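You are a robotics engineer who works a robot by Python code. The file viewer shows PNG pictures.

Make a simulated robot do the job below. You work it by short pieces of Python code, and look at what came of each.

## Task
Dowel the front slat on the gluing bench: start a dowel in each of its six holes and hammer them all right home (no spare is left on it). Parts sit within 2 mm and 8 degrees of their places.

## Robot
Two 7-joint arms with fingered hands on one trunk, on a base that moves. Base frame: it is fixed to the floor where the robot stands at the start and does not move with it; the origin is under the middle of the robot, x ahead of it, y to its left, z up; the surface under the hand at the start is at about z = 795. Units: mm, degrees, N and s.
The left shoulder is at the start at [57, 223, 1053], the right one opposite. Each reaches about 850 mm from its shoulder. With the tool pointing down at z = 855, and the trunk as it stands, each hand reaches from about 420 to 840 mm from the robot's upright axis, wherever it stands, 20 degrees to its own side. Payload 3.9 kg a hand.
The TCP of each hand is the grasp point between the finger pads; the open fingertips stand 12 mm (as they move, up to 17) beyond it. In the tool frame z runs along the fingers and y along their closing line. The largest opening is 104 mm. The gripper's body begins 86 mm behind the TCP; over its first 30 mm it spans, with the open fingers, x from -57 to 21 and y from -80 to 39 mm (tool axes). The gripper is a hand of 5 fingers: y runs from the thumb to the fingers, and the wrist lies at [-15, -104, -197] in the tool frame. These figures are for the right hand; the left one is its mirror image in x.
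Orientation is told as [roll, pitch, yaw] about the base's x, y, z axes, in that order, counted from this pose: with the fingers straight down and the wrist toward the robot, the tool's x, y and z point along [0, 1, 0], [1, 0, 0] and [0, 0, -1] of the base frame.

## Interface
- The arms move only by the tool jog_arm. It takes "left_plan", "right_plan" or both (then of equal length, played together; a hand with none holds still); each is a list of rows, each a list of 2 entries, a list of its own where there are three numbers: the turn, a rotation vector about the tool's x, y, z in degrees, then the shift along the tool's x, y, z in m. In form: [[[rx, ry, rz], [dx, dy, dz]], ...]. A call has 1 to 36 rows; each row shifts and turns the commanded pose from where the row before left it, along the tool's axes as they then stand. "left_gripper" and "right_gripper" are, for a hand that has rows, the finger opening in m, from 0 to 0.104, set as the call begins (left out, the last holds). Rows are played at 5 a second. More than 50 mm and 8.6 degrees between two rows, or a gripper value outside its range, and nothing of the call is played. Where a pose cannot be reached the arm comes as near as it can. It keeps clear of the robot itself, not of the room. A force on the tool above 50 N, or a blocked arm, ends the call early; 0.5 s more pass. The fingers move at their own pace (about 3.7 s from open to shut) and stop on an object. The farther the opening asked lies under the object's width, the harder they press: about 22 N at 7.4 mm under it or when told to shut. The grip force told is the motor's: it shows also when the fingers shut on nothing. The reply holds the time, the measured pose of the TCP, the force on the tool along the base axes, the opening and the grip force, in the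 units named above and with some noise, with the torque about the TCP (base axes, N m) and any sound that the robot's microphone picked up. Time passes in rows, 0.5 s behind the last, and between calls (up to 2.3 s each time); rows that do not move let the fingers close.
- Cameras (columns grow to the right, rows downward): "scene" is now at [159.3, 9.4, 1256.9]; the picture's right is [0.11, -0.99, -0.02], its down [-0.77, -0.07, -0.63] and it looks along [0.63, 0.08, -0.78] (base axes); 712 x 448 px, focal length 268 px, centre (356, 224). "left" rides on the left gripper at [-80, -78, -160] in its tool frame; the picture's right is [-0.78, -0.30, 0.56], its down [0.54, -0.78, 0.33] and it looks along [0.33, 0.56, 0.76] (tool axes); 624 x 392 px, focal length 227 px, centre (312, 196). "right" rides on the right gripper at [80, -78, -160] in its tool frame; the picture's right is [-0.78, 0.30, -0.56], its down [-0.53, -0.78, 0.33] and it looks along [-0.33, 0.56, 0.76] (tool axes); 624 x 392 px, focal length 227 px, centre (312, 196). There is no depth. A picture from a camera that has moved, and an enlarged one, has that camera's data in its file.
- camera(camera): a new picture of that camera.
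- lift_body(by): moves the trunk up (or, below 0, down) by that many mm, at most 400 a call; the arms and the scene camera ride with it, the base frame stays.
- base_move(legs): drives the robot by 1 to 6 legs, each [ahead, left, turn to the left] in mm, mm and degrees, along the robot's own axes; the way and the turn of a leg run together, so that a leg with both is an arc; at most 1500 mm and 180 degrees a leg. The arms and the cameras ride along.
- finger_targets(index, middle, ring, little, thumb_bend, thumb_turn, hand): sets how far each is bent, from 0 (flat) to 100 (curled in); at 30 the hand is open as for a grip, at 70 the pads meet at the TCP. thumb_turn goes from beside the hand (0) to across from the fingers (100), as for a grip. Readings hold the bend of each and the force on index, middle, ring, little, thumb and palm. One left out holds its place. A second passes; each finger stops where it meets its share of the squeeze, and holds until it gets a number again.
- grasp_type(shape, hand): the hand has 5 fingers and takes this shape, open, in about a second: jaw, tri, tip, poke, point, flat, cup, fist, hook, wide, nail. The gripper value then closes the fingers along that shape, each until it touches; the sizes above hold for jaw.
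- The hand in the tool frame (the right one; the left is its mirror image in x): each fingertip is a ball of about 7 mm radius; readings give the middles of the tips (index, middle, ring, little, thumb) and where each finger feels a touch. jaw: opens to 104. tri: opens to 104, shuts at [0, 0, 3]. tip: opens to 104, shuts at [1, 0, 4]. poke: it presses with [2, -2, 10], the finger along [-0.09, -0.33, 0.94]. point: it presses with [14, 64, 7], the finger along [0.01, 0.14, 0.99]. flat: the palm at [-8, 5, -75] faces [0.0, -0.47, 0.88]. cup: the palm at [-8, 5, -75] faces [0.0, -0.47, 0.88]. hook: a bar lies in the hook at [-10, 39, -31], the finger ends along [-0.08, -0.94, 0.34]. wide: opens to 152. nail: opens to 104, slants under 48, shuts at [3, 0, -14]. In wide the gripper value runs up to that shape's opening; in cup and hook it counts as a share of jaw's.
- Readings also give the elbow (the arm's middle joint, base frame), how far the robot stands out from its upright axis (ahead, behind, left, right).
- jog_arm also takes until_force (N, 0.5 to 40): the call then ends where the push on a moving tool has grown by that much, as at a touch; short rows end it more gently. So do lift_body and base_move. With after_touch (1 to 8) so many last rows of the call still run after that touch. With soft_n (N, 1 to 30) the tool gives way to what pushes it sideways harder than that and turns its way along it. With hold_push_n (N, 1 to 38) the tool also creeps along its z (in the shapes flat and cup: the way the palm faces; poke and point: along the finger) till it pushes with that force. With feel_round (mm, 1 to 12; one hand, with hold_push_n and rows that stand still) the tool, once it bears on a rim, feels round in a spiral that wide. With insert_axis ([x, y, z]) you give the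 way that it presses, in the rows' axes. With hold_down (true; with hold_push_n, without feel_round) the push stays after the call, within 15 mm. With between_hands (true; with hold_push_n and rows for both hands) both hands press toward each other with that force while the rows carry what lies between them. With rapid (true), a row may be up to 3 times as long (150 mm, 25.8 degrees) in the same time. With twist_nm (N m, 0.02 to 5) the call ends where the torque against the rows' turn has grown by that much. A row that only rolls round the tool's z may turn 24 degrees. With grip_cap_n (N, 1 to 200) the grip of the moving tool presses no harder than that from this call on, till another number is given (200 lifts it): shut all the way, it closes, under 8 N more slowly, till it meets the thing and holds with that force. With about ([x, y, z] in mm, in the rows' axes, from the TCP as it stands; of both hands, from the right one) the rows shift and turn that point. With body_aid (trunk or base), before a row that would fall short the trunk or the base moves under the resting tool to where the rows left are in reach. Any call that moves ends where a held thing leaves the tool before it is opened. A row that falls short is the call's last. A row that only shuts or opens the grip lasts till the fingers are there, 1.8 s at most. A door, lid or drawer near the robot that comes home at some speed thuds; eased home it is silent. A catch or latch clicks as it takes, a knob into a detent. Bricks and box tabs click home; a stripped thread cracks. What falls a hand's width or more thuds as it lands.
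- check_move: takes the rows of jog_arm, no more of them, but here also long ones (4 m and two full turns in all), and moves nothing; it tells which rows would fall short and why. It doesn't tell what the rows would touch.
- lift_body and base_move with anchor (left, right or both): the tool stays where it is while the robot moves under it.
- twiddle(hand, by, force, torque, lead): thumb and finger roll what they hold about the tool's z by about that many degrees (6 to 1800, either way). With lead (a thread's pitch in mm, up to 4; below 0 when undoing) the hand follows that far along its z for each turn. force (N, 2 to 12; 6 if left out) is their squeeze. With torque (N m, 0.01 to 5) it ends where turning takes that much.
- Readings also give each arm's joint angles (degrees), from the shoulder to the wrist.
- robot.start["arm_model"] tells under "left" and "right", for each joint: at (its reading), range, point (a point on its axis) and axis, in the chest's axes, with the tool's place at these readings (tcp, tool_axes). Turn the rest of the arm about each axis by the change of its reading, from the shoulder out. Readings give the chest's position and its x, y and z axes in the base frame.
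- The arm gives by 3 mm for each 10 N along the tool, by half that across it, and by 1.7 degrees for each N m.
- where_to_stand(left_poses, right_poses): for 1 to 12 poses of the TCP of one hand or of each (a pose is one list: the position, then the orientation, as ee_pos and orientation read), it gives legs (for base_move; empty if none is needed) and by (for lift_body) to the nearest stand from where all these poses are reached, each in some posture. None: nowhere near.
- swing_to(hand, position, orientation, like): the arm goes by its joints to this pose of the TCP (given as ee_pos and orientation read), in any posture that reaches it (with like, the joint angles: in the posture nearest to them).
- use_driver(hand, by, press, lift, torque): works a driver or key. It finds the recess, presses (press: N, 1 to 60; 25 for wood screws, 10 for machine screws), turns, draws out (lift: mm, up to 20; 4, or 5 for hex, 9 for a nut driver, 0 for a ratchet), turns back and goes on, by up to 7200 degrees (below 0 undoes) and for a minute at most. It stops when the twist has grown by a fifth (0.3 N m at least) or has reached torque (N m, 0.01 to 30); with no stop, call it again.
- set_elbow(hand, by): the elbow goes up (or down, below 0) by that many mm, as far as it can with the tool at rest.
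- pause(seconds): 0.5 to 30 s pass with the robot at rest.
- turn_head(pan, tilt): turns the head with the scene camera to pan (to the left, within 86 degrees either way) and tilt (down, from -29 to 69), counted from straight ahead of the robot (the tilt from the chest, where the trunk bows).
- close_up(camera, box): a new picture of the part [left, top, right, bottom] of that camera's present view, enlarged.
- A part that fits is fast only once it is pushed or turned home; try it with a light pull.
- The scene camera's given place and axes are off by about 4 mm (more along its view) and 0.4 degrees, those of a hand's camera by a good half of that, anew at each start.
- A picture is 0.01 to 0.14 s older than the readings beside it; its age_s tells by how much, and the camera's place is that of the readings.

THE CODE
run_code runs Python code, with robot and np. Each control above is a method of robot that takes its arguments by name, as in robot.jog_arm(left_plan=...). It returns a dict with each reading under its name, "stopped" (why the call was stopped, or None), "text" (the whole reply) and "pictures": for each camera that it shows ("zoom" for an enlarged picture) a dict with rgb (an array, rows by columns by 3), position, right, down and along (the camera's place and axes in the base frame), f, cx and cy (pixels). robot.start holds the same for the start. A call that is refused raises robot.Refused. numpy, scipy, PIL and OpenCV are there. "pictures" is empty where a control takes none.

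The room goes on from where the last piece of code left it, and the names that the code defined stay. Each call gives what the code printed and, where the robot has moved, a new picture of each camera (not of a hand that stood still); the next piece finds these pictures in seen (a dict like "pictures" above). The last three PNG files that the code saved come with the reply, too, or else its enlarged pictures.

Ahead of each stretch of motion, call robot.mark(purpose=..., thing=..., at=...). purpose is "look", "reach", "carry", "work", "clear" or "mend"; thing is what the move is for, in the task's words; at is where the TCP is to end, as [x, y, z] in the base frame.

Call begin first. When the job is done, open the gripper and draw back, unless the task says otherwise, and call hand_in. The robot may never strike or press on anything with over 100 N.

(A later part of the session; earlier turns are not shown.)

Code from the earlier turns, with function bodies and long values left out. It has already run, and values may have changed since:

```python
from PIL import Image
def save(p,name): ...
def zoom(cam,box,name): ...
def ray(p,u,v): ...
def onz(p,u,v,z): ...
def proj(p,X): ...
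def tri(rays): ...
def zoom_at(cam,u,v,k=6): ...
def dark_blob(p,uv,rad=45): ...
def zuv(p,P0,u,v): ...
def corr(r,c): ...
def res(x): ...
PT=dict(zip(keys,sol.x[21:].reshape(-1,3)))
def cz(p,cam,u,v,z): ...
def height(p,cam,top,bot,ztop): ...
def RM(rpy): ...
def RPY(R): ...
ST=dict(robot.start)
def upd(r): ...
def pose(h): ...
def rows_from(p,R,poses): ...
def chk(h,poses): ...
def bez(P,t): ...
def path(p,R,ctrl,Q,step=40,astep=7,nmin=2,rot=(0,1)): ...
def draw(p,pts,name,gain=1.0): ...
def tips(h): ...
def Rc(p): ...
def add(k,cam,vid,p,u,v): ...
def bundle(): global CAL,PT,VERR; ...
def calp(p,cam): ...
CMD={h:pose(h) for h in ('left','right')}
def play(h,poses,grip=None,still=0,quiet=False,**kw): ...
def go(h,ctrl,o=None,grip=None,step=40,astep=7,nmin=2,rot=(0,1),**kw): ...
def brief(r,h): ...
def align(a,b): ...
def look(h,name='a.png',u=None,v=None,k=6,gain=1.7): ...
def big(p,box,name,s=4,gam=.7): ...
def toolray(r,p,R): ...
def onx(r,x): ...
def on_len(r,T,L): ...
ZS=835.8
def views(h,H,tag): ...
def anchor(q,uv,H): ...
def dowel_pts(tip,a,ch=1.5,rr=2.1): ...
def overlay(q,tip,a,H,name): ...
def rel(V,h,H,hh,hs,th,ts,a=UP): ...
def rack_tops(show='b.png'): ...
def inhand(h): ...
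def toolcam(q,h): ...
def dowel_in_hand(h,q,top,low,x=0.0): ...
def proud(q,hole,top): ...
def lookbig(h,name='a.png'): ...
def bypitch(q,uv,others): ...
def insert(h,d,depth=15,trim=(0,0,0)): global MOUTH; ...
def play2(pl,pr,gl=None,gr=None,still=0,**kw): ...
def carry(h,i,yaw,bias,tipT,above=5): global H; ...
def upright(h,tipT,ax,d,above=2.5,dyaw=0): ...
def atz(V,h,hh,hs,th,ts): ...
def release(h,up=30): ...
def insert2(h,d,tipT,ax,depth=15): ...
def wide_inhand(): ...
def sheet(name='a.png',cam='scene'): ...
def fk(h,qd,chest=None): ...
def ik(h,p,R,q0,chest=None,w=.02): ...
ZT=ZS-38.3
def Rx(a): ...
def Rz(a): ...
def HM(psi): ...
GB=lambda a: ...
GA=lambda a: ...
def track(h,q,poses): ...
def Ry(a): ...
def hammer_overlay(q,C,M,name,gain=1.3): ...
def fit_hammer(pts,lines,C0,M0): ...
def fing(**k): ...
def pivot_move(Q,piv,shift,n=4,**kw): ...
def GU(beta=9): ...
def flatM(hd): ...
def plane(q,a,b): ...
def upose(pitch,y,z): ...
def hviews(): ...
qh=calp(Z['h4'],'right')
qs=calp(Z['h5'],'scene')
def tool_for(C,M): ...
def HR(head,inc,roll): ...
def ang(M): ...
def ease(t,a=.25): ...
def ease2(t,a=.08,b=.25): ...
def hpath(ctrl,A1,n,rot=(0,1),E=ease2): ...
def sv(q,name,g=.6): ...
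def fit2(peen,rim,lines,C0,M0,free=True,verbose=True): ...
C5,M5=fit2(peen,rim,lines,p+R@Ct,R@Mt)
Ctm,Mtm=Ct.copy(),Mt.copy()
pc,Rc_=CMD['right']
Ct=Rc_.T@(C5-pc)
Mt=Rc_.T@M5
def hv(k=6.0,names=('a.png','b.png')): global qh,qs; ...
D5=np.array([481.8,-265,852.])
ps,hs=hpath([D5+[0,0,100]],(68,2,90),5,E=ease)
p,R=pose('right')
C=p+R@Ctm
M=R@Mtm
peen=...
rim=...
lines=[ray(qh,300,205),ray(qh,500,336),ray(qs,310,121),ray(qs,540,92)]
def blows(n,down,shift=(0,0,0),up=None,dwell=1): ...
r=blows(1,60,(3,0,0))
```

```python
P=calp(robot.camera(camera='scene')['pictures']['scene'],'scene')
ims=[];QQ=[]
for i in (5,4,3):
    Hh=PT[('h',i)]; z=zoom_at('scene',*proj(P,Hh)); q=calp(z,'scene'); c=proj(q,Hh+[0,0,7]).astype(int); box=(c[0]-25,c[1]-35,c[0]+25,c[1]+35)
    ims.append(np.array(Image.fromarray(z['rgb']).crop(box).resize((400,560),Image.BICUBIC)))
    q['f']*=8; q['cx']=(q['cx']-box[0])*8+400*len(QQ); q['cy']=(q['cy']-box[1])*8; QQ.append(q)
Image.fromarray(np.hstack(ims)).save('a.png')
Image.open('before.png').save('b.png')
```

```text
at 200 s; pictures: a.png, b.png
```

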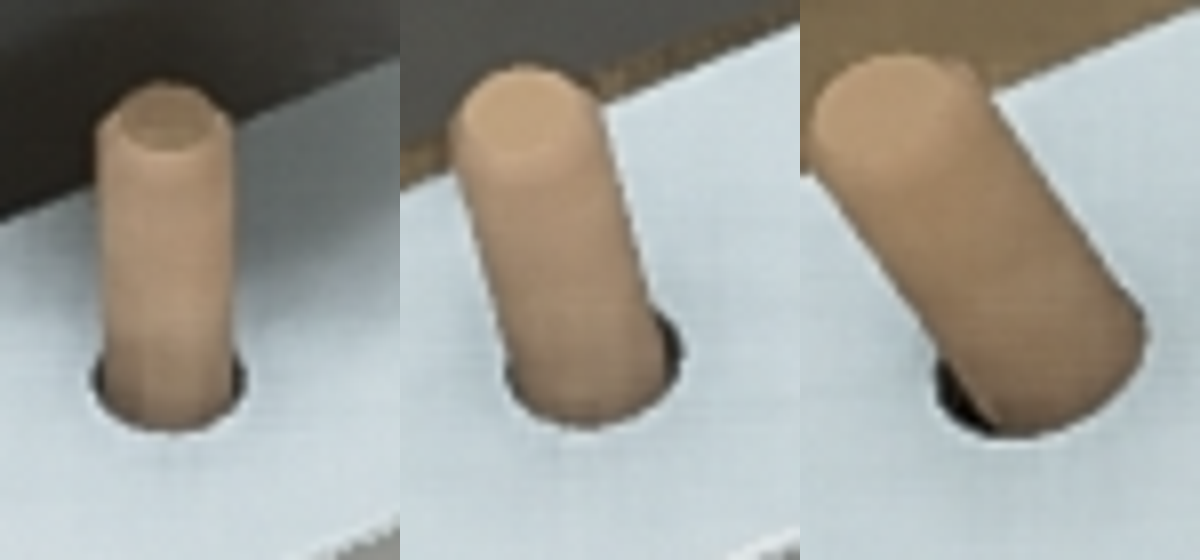

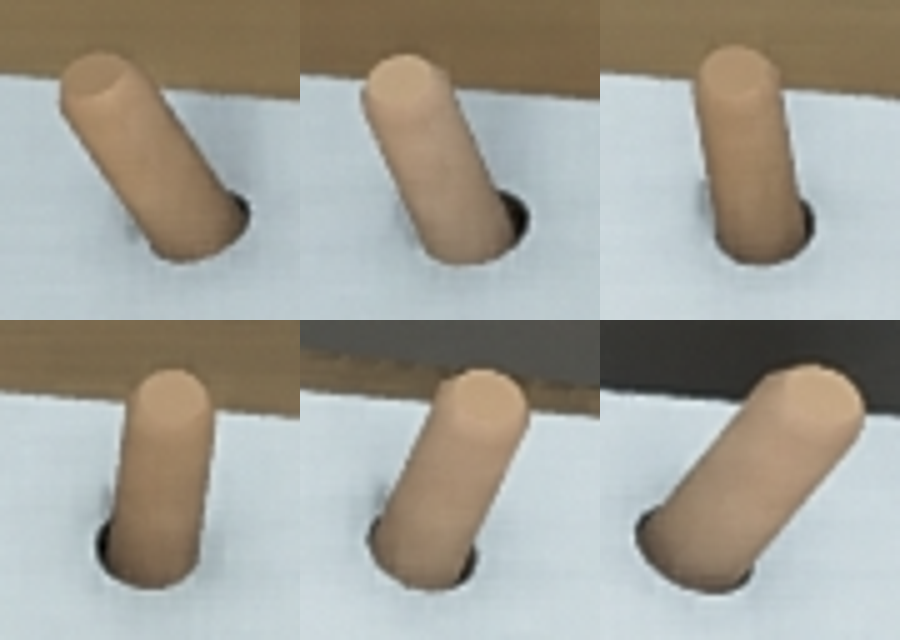

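```python
print(proud(QQ[0],(168,378),(165,119)),proud(QQ[1],(593,362),(521,109)),proud(QQ[2],(1044,360),(884,105)))
z=zoom_at('scene',110,90,k=2.5); Image.fromarray(z['rgb']).save('a.png')
```

```text
(array([ 482.11, -265.13,  835.8 ]), 16.17, 0.09) (array([ 484.54, -136.16,  835.8 ]), 15.87, 0.15) (array([486.81,  -5.28, 835.8 ]), 16.0, 0.48)
at 200 s; pictures: a.png
```

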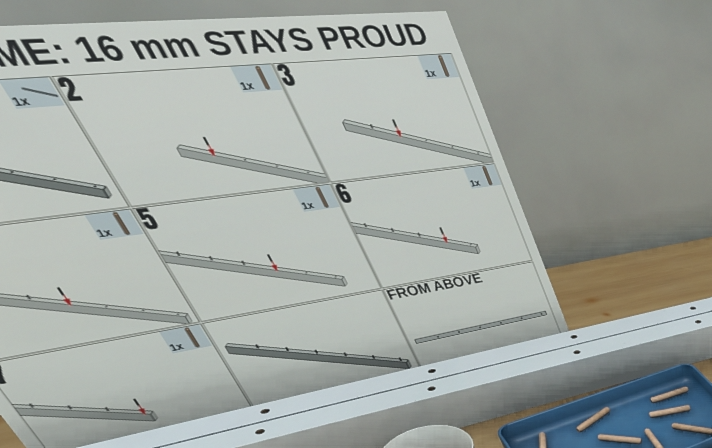

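```python
DT={i:PT[('h',i)]*[1,1,0]+[2.2,0.6,852] for i in range(6)}
def over(i,h,psi=68): return tool_for(DT[i]+[0,0,50+h]+Rz(psi)@[50*np.sin(np.radians(2)),0,0],HR(psi,2,90))
def strike(i,n,nxt=None,psi=68,psi2=68,hi=55,ov=11):
    lo=over(i,-ov,psi); up=over(i,hi,psi); ps=[]
    for k in range(n): ps+=[lo,lo,up]+([up] if k<n-1 else [])
    robot.mark(purpose='work',thing='dowel',at=[float(x) for x in lo[0]])
    r=play('right',ps,rapid=True); print(r['right_bend'],r['right_joint angles'])
    if r['stopped'] or nxt is None: return r
    tp,tR=over(nxt,hi,psi2)
    robot.mark(purpose='carry',thing='hammer',at=[float(x) for x in tp])
    return go('right',[tp],tR,step=38)
print(CMD['right'][0],over(5,50)[0])
r=strike(5,2,nxt=4)
hv()
```

```text
[ 416.91 -354.24  905.77] [ 414.82 -352.84  905.77]
t 201.6 stopped None pos [417.1, -350.5, 914.4] ori [18.3, 17.9, -12.2] F [-0.6, 0.1, -4.1] M [-0.21, 0.21, 0.02] w 34.4 gf 15.4 ff [11.0, 0.4, 0.1, 11.6, 0.1, 8.8]
    right_touch : [[11.4, 19.3, -51.5], [-10.8, -0.9, -58.5], None, [-36.8, -7.1, -67.8], None]
   err [2.28 2.34 3.63]
[99.0, 100.0, 100.0, 100.0, 87.0, 93.0] [74.1, 86.6, -50.4, 117.3, -87.7, 78.5, -128.4]
t 203.0 stopped None pos [416.0, -223.9, 910.7] ori [18.1, 17.8, -12.2] F [0.0, 0.2, -4.5] M [-0.26, 0.23, 0.0] w 34.4 gf 15.9 ff [11.0, 0.4, 0.1, 11.5, 0.0, 8.7]
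    right_touch : [[10.7, 19.2, -52.0], [-10.7, -1.1, -58.7], None, [-37.0, -6.7, -68.9], None]
   err [-1.11 -0.12 -0.07]
at 203 s; pictures: scene, right, a.png, b.png
```

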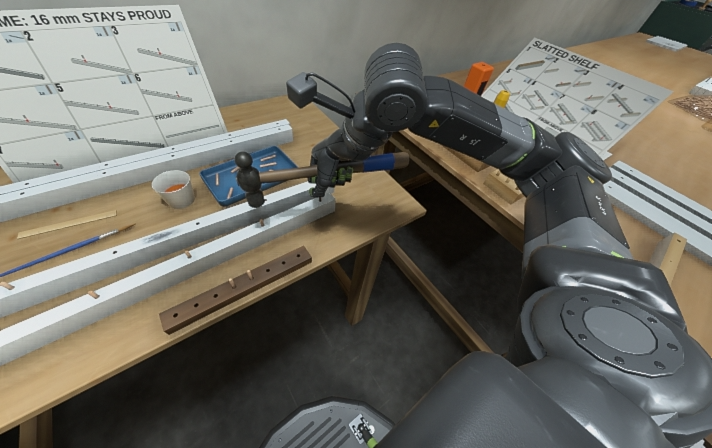

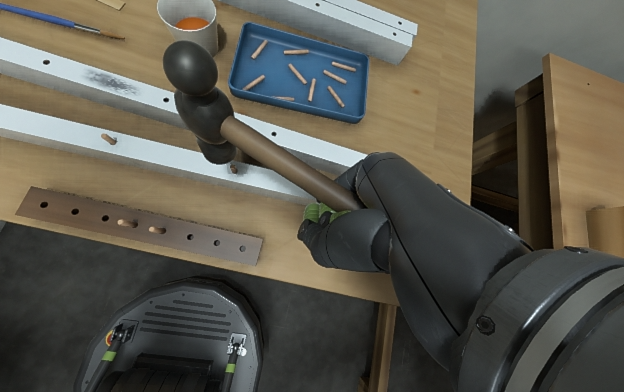

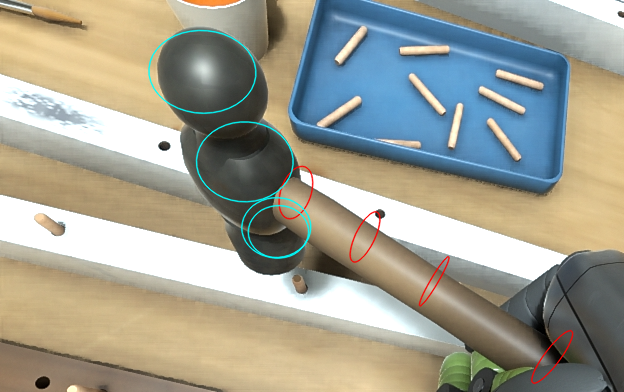

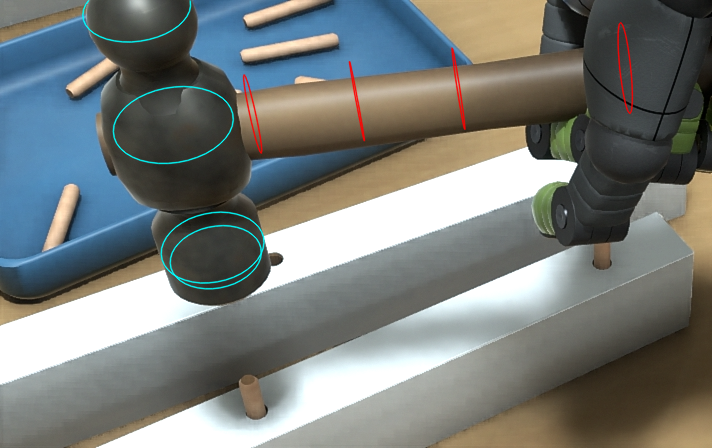

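```python
def refit(ph,rh,lh,ps_,rs,ls,apply=True):
    global Ct,Mt,Ctm,Mtm
    pc,Rc_=CMD['right']
    C,M=fit2([ray(qh,*u) for u in ph]+[ray(qs,*u) for u in ps_],[ray(qh,*u) for u in rh]+[ray(qs,*u) for u in rs],[ray(qh,*u) for u in lh]+[ray(qs,*u) for u in ls],pc+Rc_@Ct,Rc_@Mt,free=False)
    if apply:
        Ct=Rc_.T@(C-pc); Mt=Rc_.T@M; p,R=pose('right'); Ctm=R.T@(C-p); Mtm=R.T@M
    return C,M
C,M=refit([(157,65),(198,27),(268,97),(228,139),(245,47),(177,116)],[(237,252),(250,269),(270,275),(291,270),(304,255)],[(300,205),(500,337)],[(86,15),(193,15),(145,70)],[(166,280),(187,300),(215,305),(248,295),(270,265)],[(270,122),(540,87)])
print('dowel top',onz(qh,298,279,852),onz(qs,248,380,852),'hole',onz(qh,301,288,ZS),onz(qs,257,413,ZS),DT[4])
print(RPY(over(4,50)[1]),RPY(CMD['right'][1]),over(4,55)[0],CMD['right'][0])
```

```text
C [ 481.72 -134.87  955.62] ang [68.41  1.52 86.24] face [ 478.19 -134.89  905.74] r [12.5 13.6] rms 0.89
dowel top [ 482.54 -137.04  852.  ] [ 484.11 -136.01  852.  ] hole [ 482.74 -136.37  835.8 ] [ 483.82 -136.02  835.8 ] [ 484.34 -136.16  852.  ]
[ 17.17  14.72 -13.04] [ 18.28  18.36 -12.43] [ 422.55 -224.58  911.36] [ 417.11 -223.78  910.77]
at 203 s; pictures: none, as the robot has not moved
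```

```python
r=strike(4,3,nxt=3)
hv()
```

```text
t 205.7 stopped None pos [423.3, -218.6, 911.0] ori [17.0, 14.0, -12.9] F [1.0, 0.4, -3.5] M [-0.2, 0.2, 0.02] w 34.4 gf 15.6 ff [10.5, 0.4, 0.0, 12.1, 0.1, 8.5]
    right_touch : [[10.9, 19.3, -51.3], [-11.7, -0.3, -59.0], None, [-36.7, -6.8, -65.6], None]
   err [ 0.75  5.98 -0.36]
[99.0, 100.0, 100.0, 100.0, 87.0, 93.0] [78.6, 66.8, -52.1, 129.7, -103.0, 88.9, -101.4]
t 207.2 stopped None pos [423.4, -90.4, 911.6] ori [17.0, 14.0, -12.9] F [0.0, -0.5, -3.7] M [-0.21, 0.2, 0.02] w 34.4 gf 16.1 ff [10.3, 0.4, 0.1, 12.0, 0.0, 8.5]
    right_touch : [[10.7, 19.0, -51.2], [-10.9, -0.3, -58.5], None, [-37.5, -5.9, -66.0], None]
   err [-1.5   3.31  0.24]
at 207 s; pictures: scene, right, a.png, b.png
```

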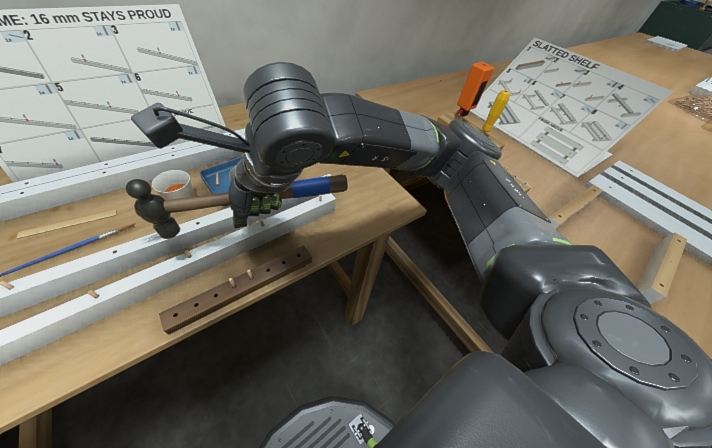

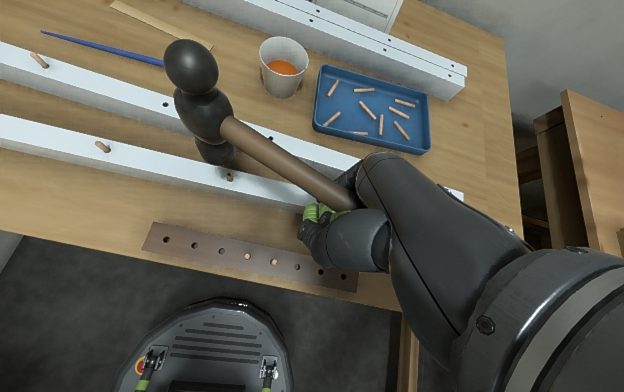

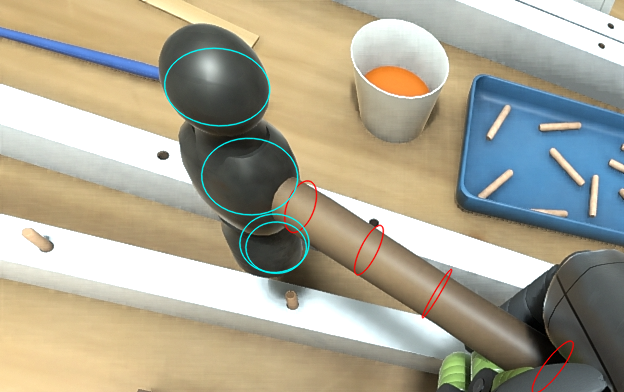

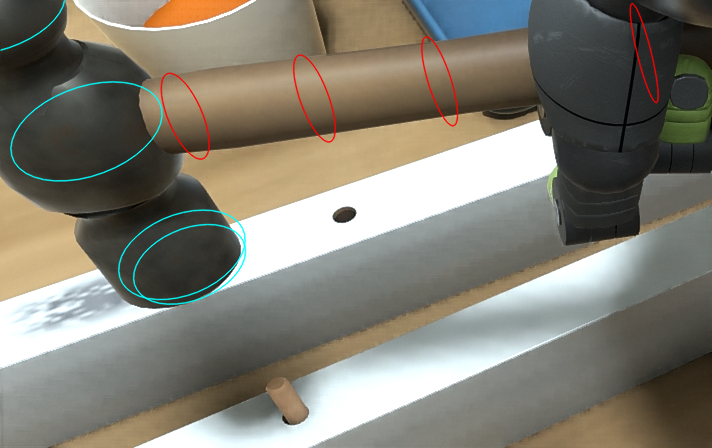

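```python
robot.mark(purpose='look',thing='front slat',at=[float(x) for x in CMD['right'][0]])
r=upd(robot.turn_head(pan=6.4,tilt=41.4)); brief(r,'right')
def hv(k=5.0,names=('a.png','b.png')):
    global qh,qs
    p,R=pose('right'); C=p+R@Ctm; M=R@Mtm
    qh=calp(zoom_at('right',240,125,k=2.0),'right'); sv(qh,names[0],.7)
    P=calp(robot.camera(camera='scene')['pictures']['scene'],'scene')
    qs=calp(zoom_at('scene',*proj(P,C-M[:,0]*30+M[:,1]*25),k=k),'scene'); sv(qs,names[1],.7)
hv(); SQ=sheet('c.png')
```

```text
t 208.7 stopped None pos [423.5, -91.7, 911.2] ori [17.2, 14.0, -12.9] F [-0.2, -0.1, -3.5] M [-0.23, 0.21, 0.0] w 34.4 gf 15.8 ff [10.3, 0.4, 0.1, 12.1, 0.0, 8.6]
    right_touch : [[11.1, 19.3, -51.5], [-10.7, -1.1, -58.4], None, [-37.1, -5.7, -66.4], None]
at 209 s; pictures: scene, a.png, b.png, c.png
```

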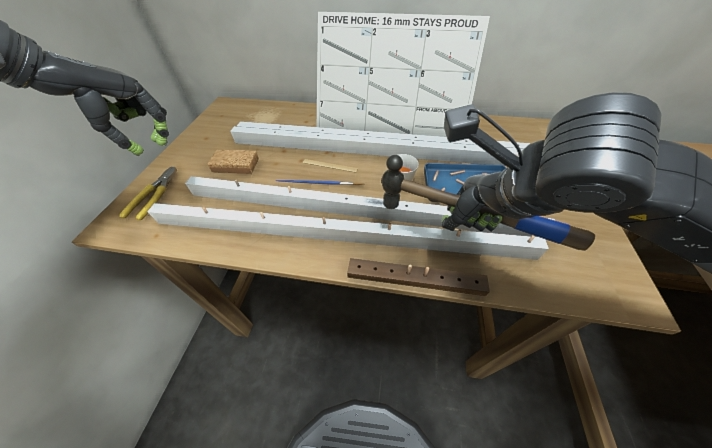

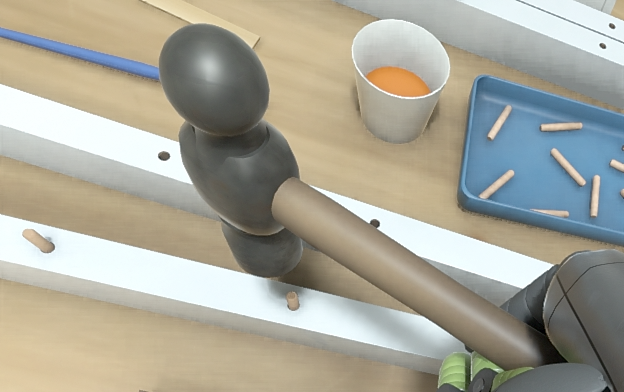

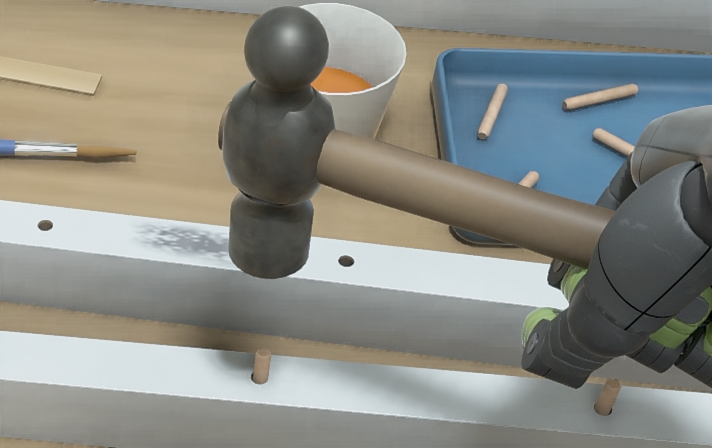

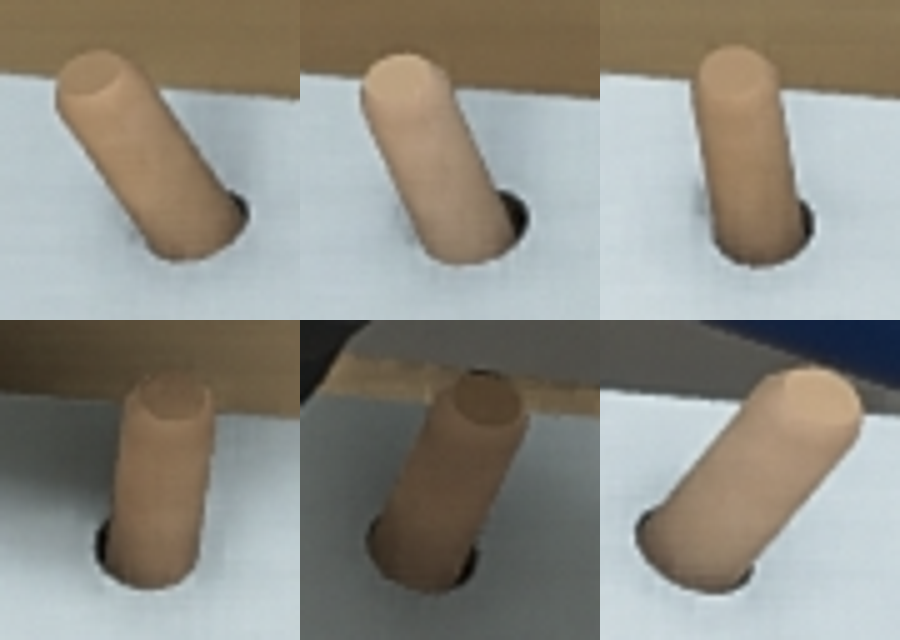

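```python
C,M=refit([(159,62),(200,24),(269,93),(230,135),(246,43),(179,112)],[(234,255),(248,272),(268,278),(289,272),(302,256)],[(300,205),(500,336)],[(244,49),(287,6),(329,49),(286,93)],[(229,250),(243,271),(268,278),(293,273),(308,256)],[(340,161),(580,236)])
print('dowel top',onz(qh,291,296,852),onz(qs,263,355,852),'hole',onz(qh,293,305,ZS),onz(qs,259,378,ZS),DT[3])
lo=over(3,-11); print(RPY(lo[1]),RPY(CMD['right'][1]),over(3,55)[0],CMD['right'][0])
for nm,x in (('thumb tip',[7,17.5,-12.5]),('ip',[5,0,-8])): print(nm,lo[0]+lo[1]@x)
print('thumb joint',[onz(qs,555,365,z).round() for z in (905,910,915,920)], (pose('right')[0]+pose('right')[1]@[5,0,-8]).round())
```

```text
C [486.64  -2.96 956.8 ] ang [68.33  1.41 88.47] face [484.95  -3.61 906.84] r [12.5 13.6] rms 0.62
dowel top [484.2   -6.92 852.  ] [483.24  -6.14 852.  ] hole [484.66  -6.13 835.8 ] [484.67  -5.84 835.8 ] [486.69  -5.29 852.  ]
[ 16.33  13.3  -13.53] [ 17.17  14.72 -13.04] [426.1  -95.   912.04] [424.9  -93.71 911.36]
thumb tip [446.53 -96.62 855.61]
ip [428.72 -93.01 854.88]
thumb joint [array([445., -98., 905.]), array([441., -97., 910.]), array([437., -95., 915.]), array([433., -93., 920.])] [426. -90. 920.]
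at 209 s; pictures: none, as the robot has not moved
```

```python
DT={i:PT[('h',i)]*[1,1,0]+[0.3,-0.5,852] for i in range(6)}
r=strike(3,3,nxt=2)
hv(); SQ=sheet('c.png')
```

```text
t 211.9 stopped None pos [423.2, -94.4, 913.4] ori [16.0, 12.7, -13.5] F [-0.2, -0.7, -4.7] M [-0.26, 0.19, 0.01] w 34.4 gf 15.9 ff [10.0, 0.4, 0.2, 12.5, 0.1, 8.7]
    right_touch : [[11.1, 18.9, -51.1], [-10.7, -1.0, -59.1], None, [-36.6, -6.0, -65.6], None]
   err [-1.    1.7   1.36]
[99.0, 100.0, 100.0, 100.0, 87.0, 93.0] [85.9, 41.1, -60.2, 129.7, -112.3, 101.8, -80.9]
t 213.4 stopped None pos [424.2, 34.9, 912.4] ori [15.9, 12.6, -13.6] F [0.1, -0.2, -3.4] M [-0.26, 0.21, -0.05] w 34.4 gf 15.1 ff [10.2, 0.5, 0.1, 12.4, 0.0, 8.5]
    right_touch : [[10.7, 19.0, -50.6], [-10.3, -1.2, -59.1], None, [-37.2, -6.7, -66.4], None]
   err [-2.26  2.28  0.36]
at 213 s; pictures: scene, right, a.png, b.png, c.png
```

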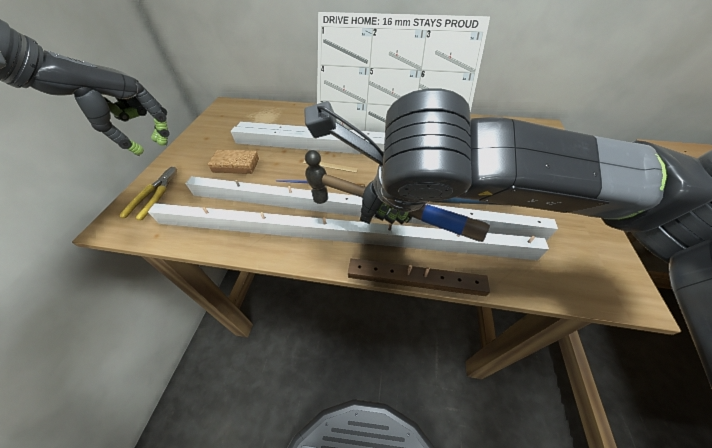

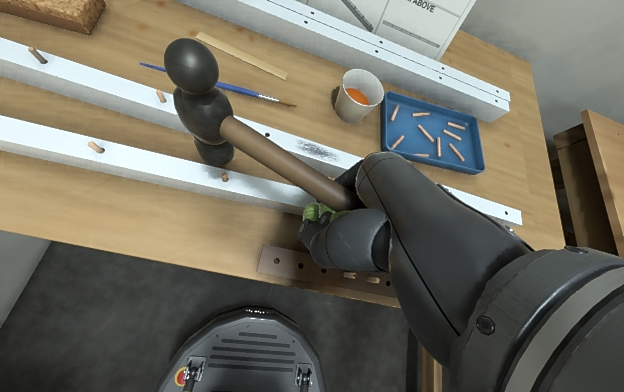

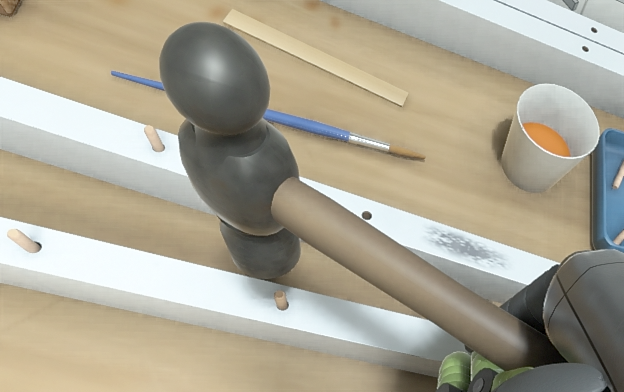

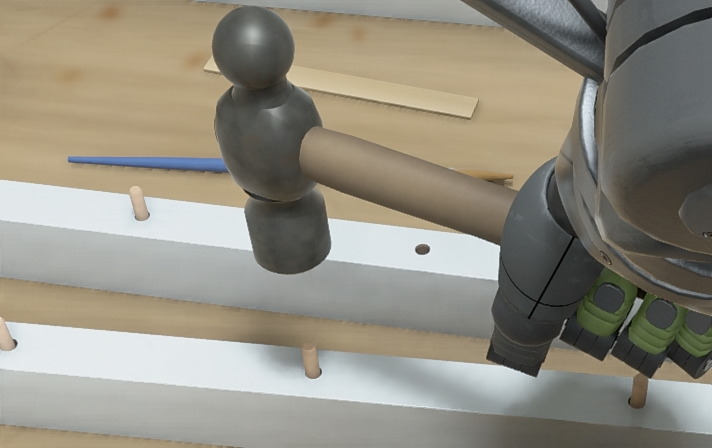

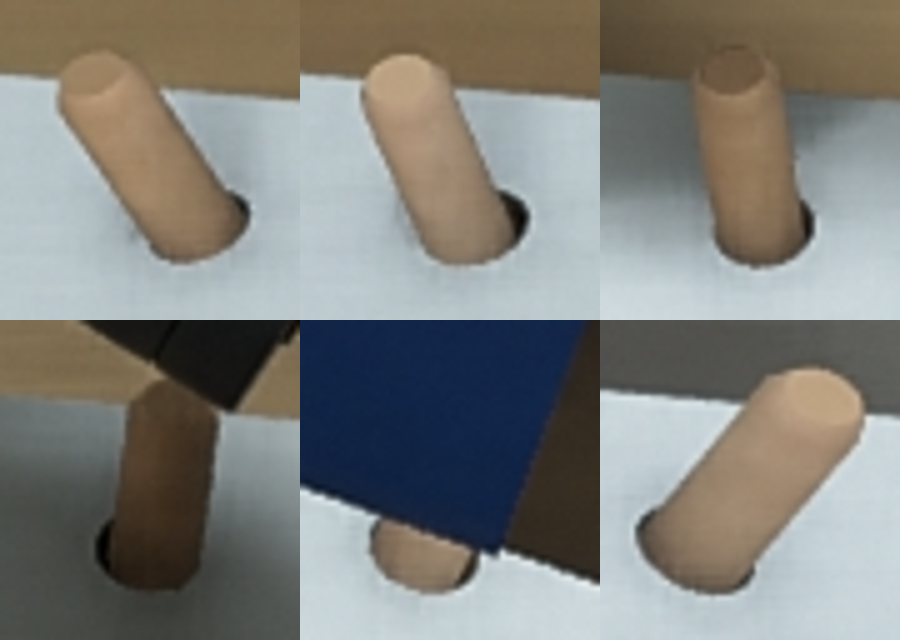

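```python
C,M=refit([(160,60),(200,22),(269,91),(230,134),(246,41),(180,111)],[(232,257),(246,274),(266,280),(287,274),(299,257)],[(300,205),(500,336)],[(212,47),(253,6),(295,47),(253,88)],[(253,250),(266,269),(289,274),(315,267),(330,246)],[(325,156),(495,215)])
print('hole',onz(qh,282,305,ZS),onz(qs,313,373,ZS),DT[2])
lo=over(2,-11)
robot.mark(purpose='work',thing='dowel',at=[float(x) for x in lo[0]])
r=play('right',[lo],rapid=True); print(r['right_bend'],r['right_fingertips'])
hv()
```

```text
C [485.09 122.9  960.04] ang [68.62  1.19 89.36] face [484.2  122.13 910.05] r [12.5 13.6] rms 0.47
hole [486.51 123.41 835.8 ] [486.9  123.14 835.8 ] [487.06 122.33 852.  ]
t 214.1 stopped None pos [427.2, 34.9, 850.3] ori [15.7, 12.1, -14.0] F [0.6, -0.1, -0.8] M [0.06, -0.03, 0.02] w 34.8 gf 12.0 ff [6.7, 0.3, 0.0, 12.9, 0.0, 4.9]
    right_touch : [[6.1, -1.0, -52.4], None, None, [-37.0, -6.3, -65.7], None]
   err [-1.17  1.43  6.04]
[100.0, 100.0, 100.0, 100.0, 87.0, 93.0] [[5.8, -4.7, -57.9], [-10.0, -7.1, -57.1], [-25.5, -9.9, -62.6], [-36.7, -10.3, -67.1], [7.9, 16.7, -12.8]]
at 214 s; pictures: scene, right, a.png, b.png
```

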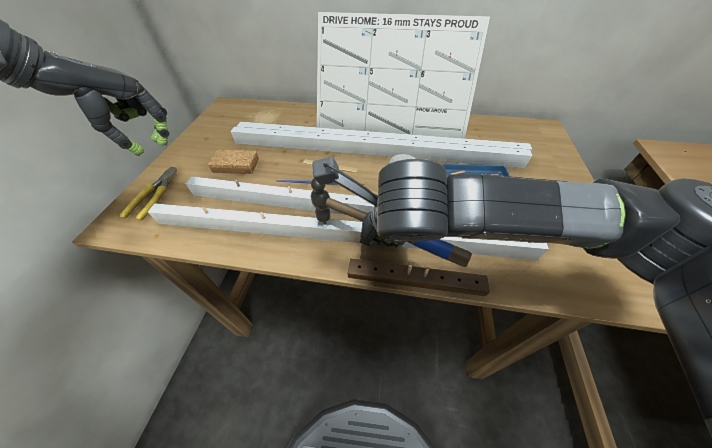

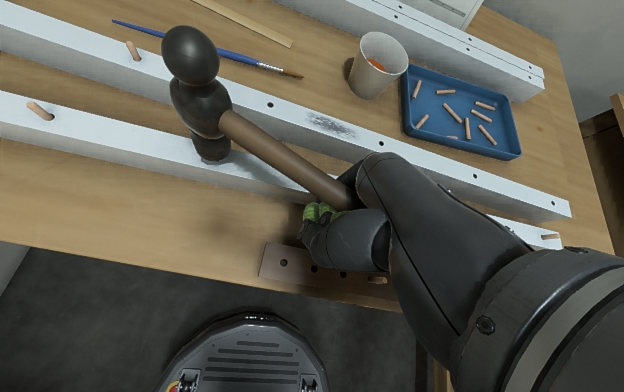

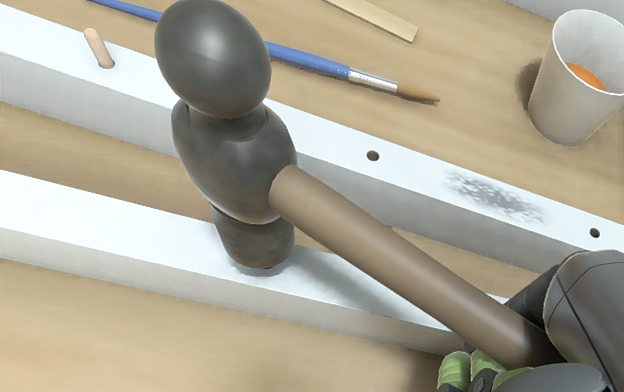

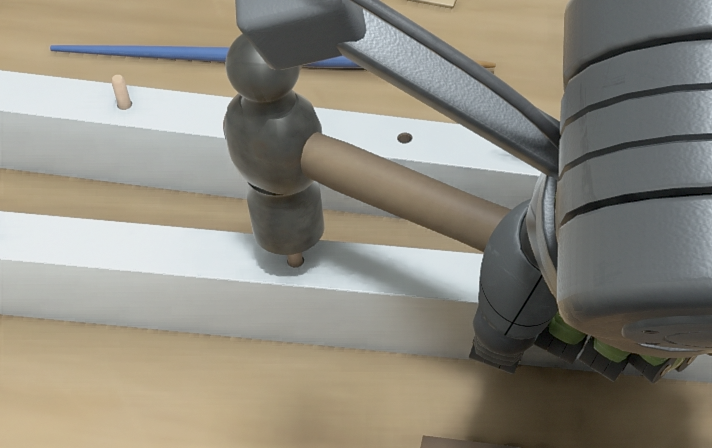

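```python
r=upd(robot.pause(seconds=0.5)); brief(r,'right'); print(pose('right')[0]-CMD['right'][0],RPY(CMD['right'][1]),r['chest position'],r['right_joint angles'],r['right_elbow'])
P=calp(robot.camera(camera='scene')['pictures']['scene'],'scene'); ims=[]
for Hh in (np.array([577,339,836.]),np.array([568,215,836.]),PT[('h',2)]):
    z=zoom_at('scene',*proj(P,Hh)); q=calp(z,'scene'); c=proj(q,Hh+[0,0,7]).astype(int); box=(c[0]-30,c[1]-35,c[0]+30,c[1]+35)
    ims.append(np.array(Image.fromarray(z['rgb']).crop(box).resize((360,420),Image.BICUBIC)))
Image.fromarray(np.hstack(ims)).save('a.png')
```

```text
t 214.6 stopped None pos [427.8, 35.3, 848.4] ori [15.8, 12.0, -14.0] F [-0.2, 0.2, 0.3] M [0.09, -0.02, -0.01] w 34.8 gf 11.4 ff [6.0, 0.2, 0.0, 12.9, 0.0, 4.5]
    right_mean force : [-0.33, 0.17, -0.77]
    right_touch : [[6.5, -0.9, -52.0], None, None, [-36.3, -5.8, -65.7], None]
[-0.57  1.83  4.14] [ 15.42  12.78 -14.34] [19.7, 2.1, 1056.5] [91.3, 20.1, -81.8, 118.9, -123.1, 94.9, -64.6] [365.9, -318.2, 1010.6]
at 215 s; pictures: scene, a.png
```

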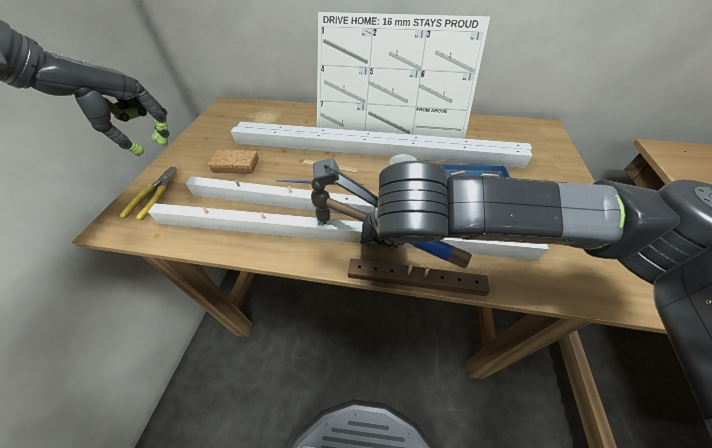

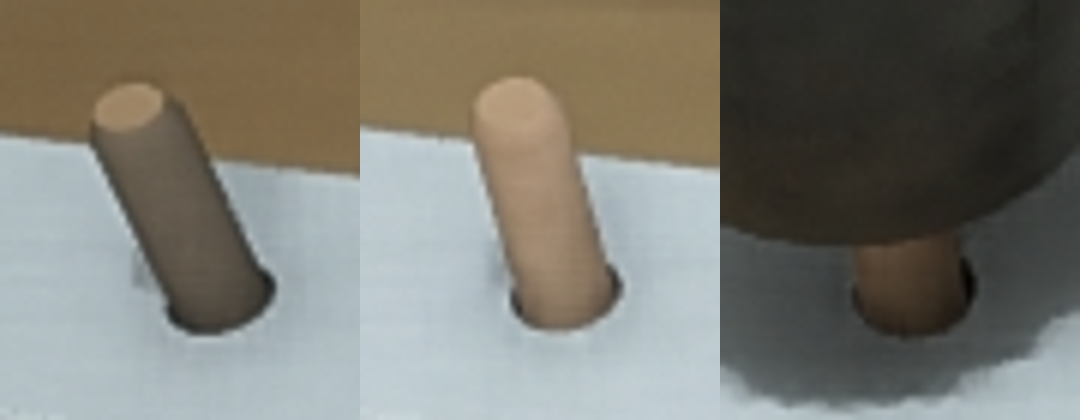

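```python
lo=over(2,-21); up=over(2,68)
robot.mark(purpose='work',thing='dowel',at=[float(x) for x in lo[0]])
mid=over(2,35)
r=play('right',[mid,up,up,lo,lo,up,up,lo,lo,up],rapid=True); print(r['right_bend'],r['right_fingertips'])
hv(); SQ=sheet('c.png')
```

```text
t 217.1 stopped None pos [426.6, 35.4, 922.3] ori [15.1, 12.2, -14.2] F [0.6, 0.3, -3.9] M [-0.25, 0.25, 0.0] w 34.8 gf 13.2 ff [10.1, 0.3, 0.1, 9.0, 0.0, 6.8]
    right_touch : [[11.5, 19.0, -50.7], [-11.8, -1.2, -59.2], None, [-36.6, -6.9, -66.3], None]
   err [-1.77  1.93 -0.96]
[99.0, 100.0, 100.0, 100.0, 87.0, 93.0] [[5.8, -4.7, -57.9], [-10.0, -7.1, -57.1], [-25.4, -9.5, -63.0], [-36.7, -10.3, -67.1], [9.4, 16.3, -13.3]]
at 217 s; pictures: scene, right, a.png, b.png, c.png
```

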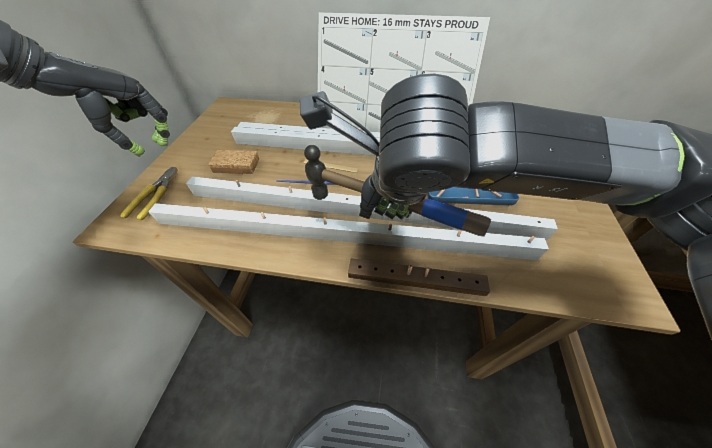

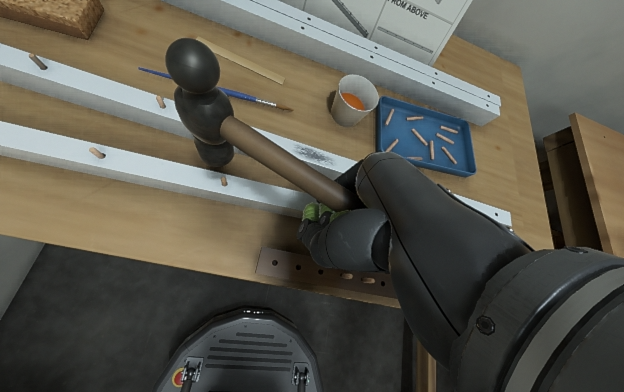

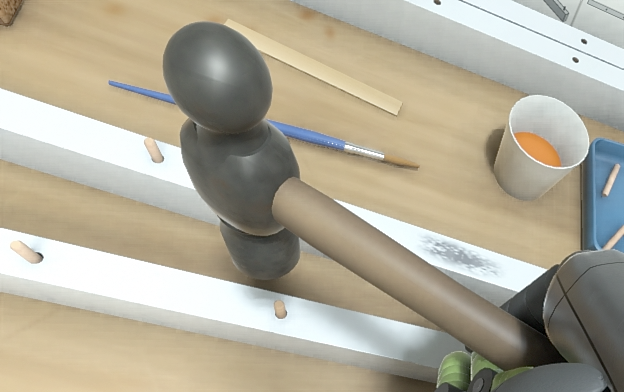

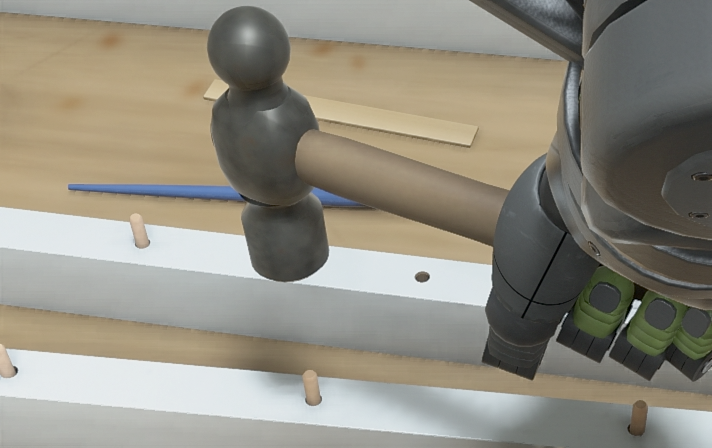

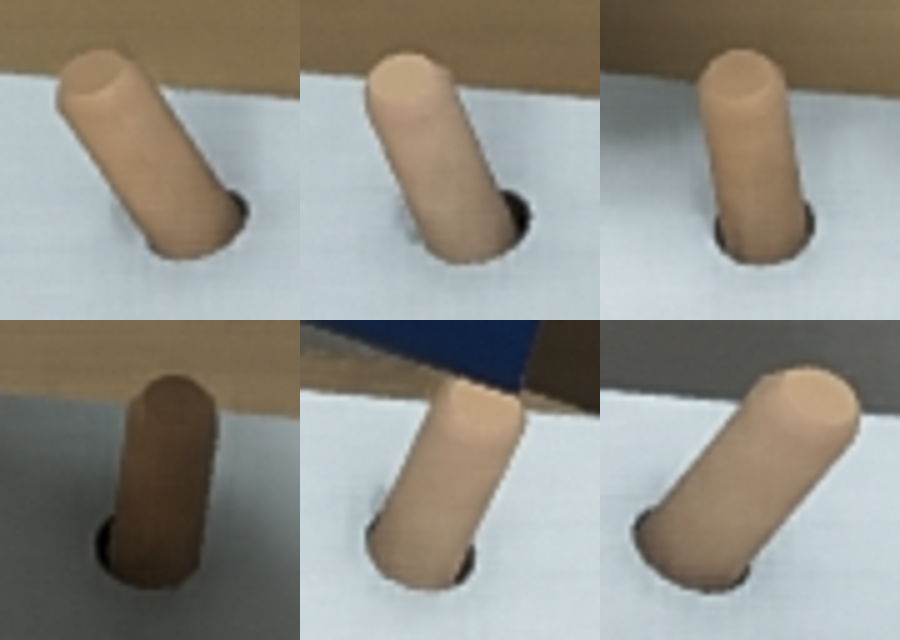

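```python
for i,(h_,t_) in enumerate([((196,228),(90,75)),((478,227),(406,77)),((765,228),(739,74)),((146,553),(174,402)),((421,555),(489,404)),((691,555),(819,397))]): print(i,proud(SQ[i],h_,t_))
P=calp(seen['scene'],'scene'); print('wall',onz(P,165,440,0),onz(P,203,318,0),'bench left',onz(P,74,242,ZT),onz(P,220,98,ZT))
for i,psi in ((1,68),(0,72)):
    tp,tR=over(i,68,psi); print(i,'cam',tp+tR@[80,-78,-160],'tcp',tp)
ql=np.array(ST['left_joint angles'])
for pos,o in (([500,440,1100],[0,0,-30]),([520,480,1040],[0,0,-30]),([540,480,1060],[0,0,-25]),([560,470,1080],[0,-10,-25])):
    qq,e=ik('left',np.array(pos,float),RM(o),ql); print(pos,o,qq.round(),round(e,1),'elbow',fk('left',qq)[2][3].round(),'cam',(pos+RM(o)@[-80,-78,-160]).round(),chk('left',[(pos,o)])[:60])
print(fk('left',ql)[2][3])
```

```text
0 (array([491.63, 373.97, 835.8 ]), 15.91, 0.13)
1 (array([489.53, 250.1 , 835.8 ]), 15.75, 0.38)
2 (array([487.24, 122.85, 835.8 ]), 15.99, 0.01)
3 (array([484.52,  -6.  , 835.8 ]), 15.86, 0.5)
4 (array([ 481.98, -136.91,  835.8 ]), 15.73, 0.18)
5 (array([ 479.63, -265.65,  835.8 ]), 16.47, 0.22)
wall [ 79.28 735.55   0.  ] [523.15 806.44   0.  ] bench left [415.9  653.93 797.5 ] [1051.05  613.88  797.5 ]
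1 cam [ 403.08  203.09 1111.67] tcp [430.62 160.38 923.26]
0 cam [ 408.71  321.17 1111.67] tcp [439.16 280.47 923.26]
[500, 440, 1100] [0, 0, -30] [ 108.   66.  -53.   77.   94. -100.  -15.] 0.0 elbow [ 200.  518. 1086.] cam [ 392.  410. 1260.] every row is in reach
left fingertips at the last pose, as n
[520, 480, 1040] [0, 0, -30] [ 99.  68. -51.  73.  94. -93. -24.] 0.0 elbow [ 191.  524. 1062.] cam [ 412.  450. 1200.] every row is in reach
left fingertips at the last pose, as n
[540, 480, 1060] [0, 0, -25] [104.  64. -53.  68.  89. -94. -20.] 0.0 elbow [ 211.  513. 1075.] cam [ 435.  440. 1220.] every row is in reach
left fingertips at the last pose, as n
[560, 470, 1080] [0, -10, -25] [100.  65. -48.  70.  92. -86. -20.] 0.0 elbow [ 207.  516. 1067.] cam [ 431.  442. 1224.] every row is in reach
left fingertips at the last pose, as n
[ 158.55  536.55 1043.62]
at 217 s; pictures: scene
```

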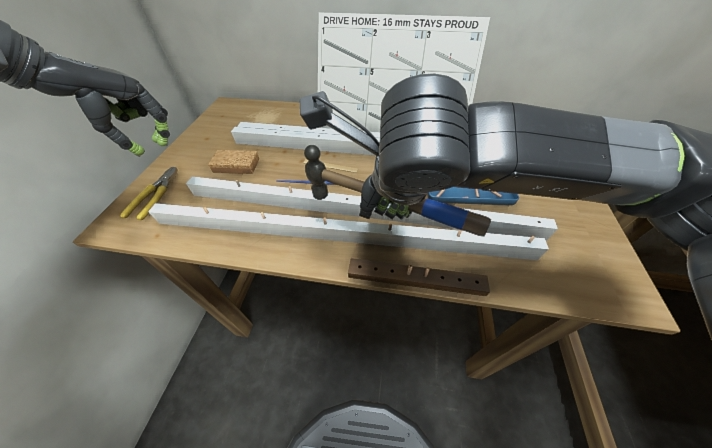

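```python
tp,tR=over(1,68)
pr=path(*CMD['right'],[tp],tR,step=36); pl=path(*CMD['left'],[np.array([530,490,1060.])],CMD['left'][1],step=36,nmin=len(pr))
robot.mark(purpose='carry',thing='hammer',at=[float(x) for x in tp])
r=play2(pl,pr); print(r['left_elbow'],r['stands out'])
hv()
```

```text
t 218.7 stopped None pos [524.6, 489.3, 1059.5] ori [0.0, -0.2, -30.0] F [-0.1, -0.3, 0.4] M [0.02, 0.0, -0.04] w 19.9 gf 0.1 ff [0.1, 0.1, 0.0, 0.0, 0.0, 0.0]
   err [-5.4 -0.7 -0.5]
t 218.7 stopped None pos [427.4, 161.5, 922.4] ori [15.0, 12.2, -14.3] F [-0.1, -0.6, -4.2] M [-0.26, 0.25, 0.0] w 34.8 gf 13.7 ff [10.4, 0.4, 0.7, 9.5, 0.0, 7.2]
    right_touch : [[10.6, 19.9, -51.0], [-10.6, -0.7, -59.8], [-26.4, -4.9, -62.6], [-38.2, -6.1, -65.4], None]
   err [-3.22  1.12 -0.86]
[206.2, 516.4, 1069.9] [581.0, 423.0, 602.0, 277.0]
at 219 s; pictures: scene, right, left, a.png, b.png
```

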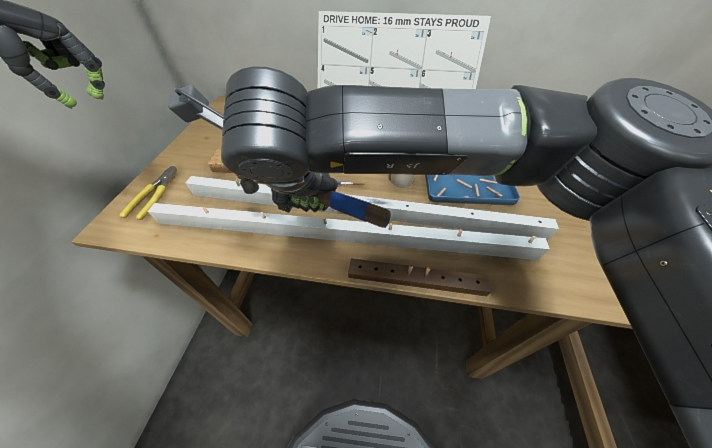

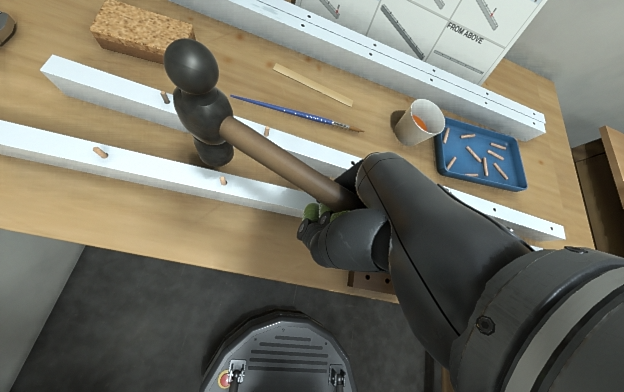

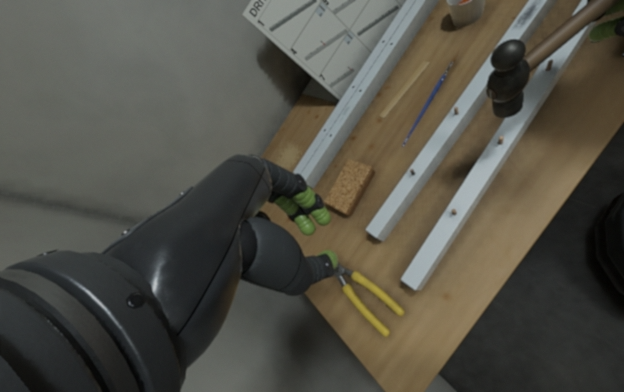

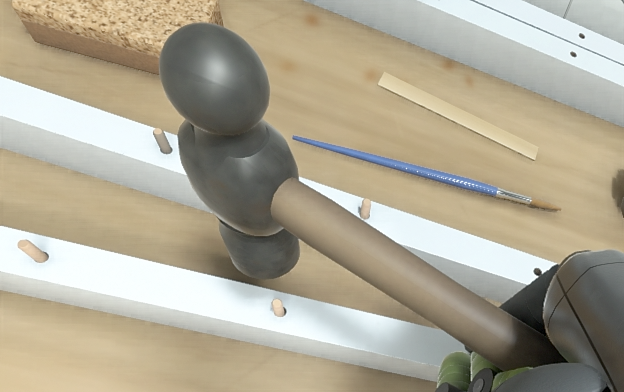

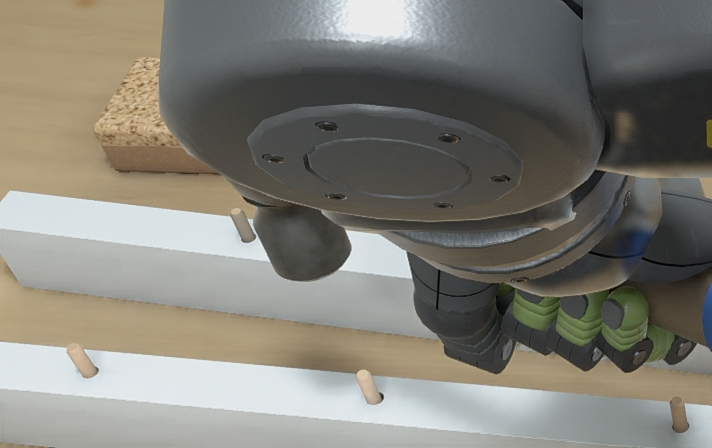

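```python
S0=sheet('a.png')
r=strike(1,3,hi=68,ov=21)
SQ=sheet('b.png'); hv(names=('c.png','d.png')); Image.open('a.png').save('a.png'); Image.open('b.png').save('b.png'); Image.open('c.png').save('c.png')
```

```text
t 221.6 stopped None pos [424.2, 160.8, 924.7] ori [15.1, 12.3, -14.3] F [-0.7, 0.3, -5.4] M [-0.23, 0.23, -0.01] w 34.6 gf 16.4 ff [11.2, 0.3, 1.6, 11.5, 0.0, 8.5]
    right_touch : [[10.8, 18.5, -51.0], [-11.3, -1.4, -58.2], [-27.8, -6.0, -61.7], [-37.4, -6.6, -67.5], None]
   err [-6.42  0.42  1.44]
[99.0, 100.0, 100.0, 100.0, 87.0, 93.0] [110.5, -2.1, -85.9, 97.2, -107.0, 90.9, -60.1]
at 222 s; pictures: scene, right, a.png, b.png, c.png
```

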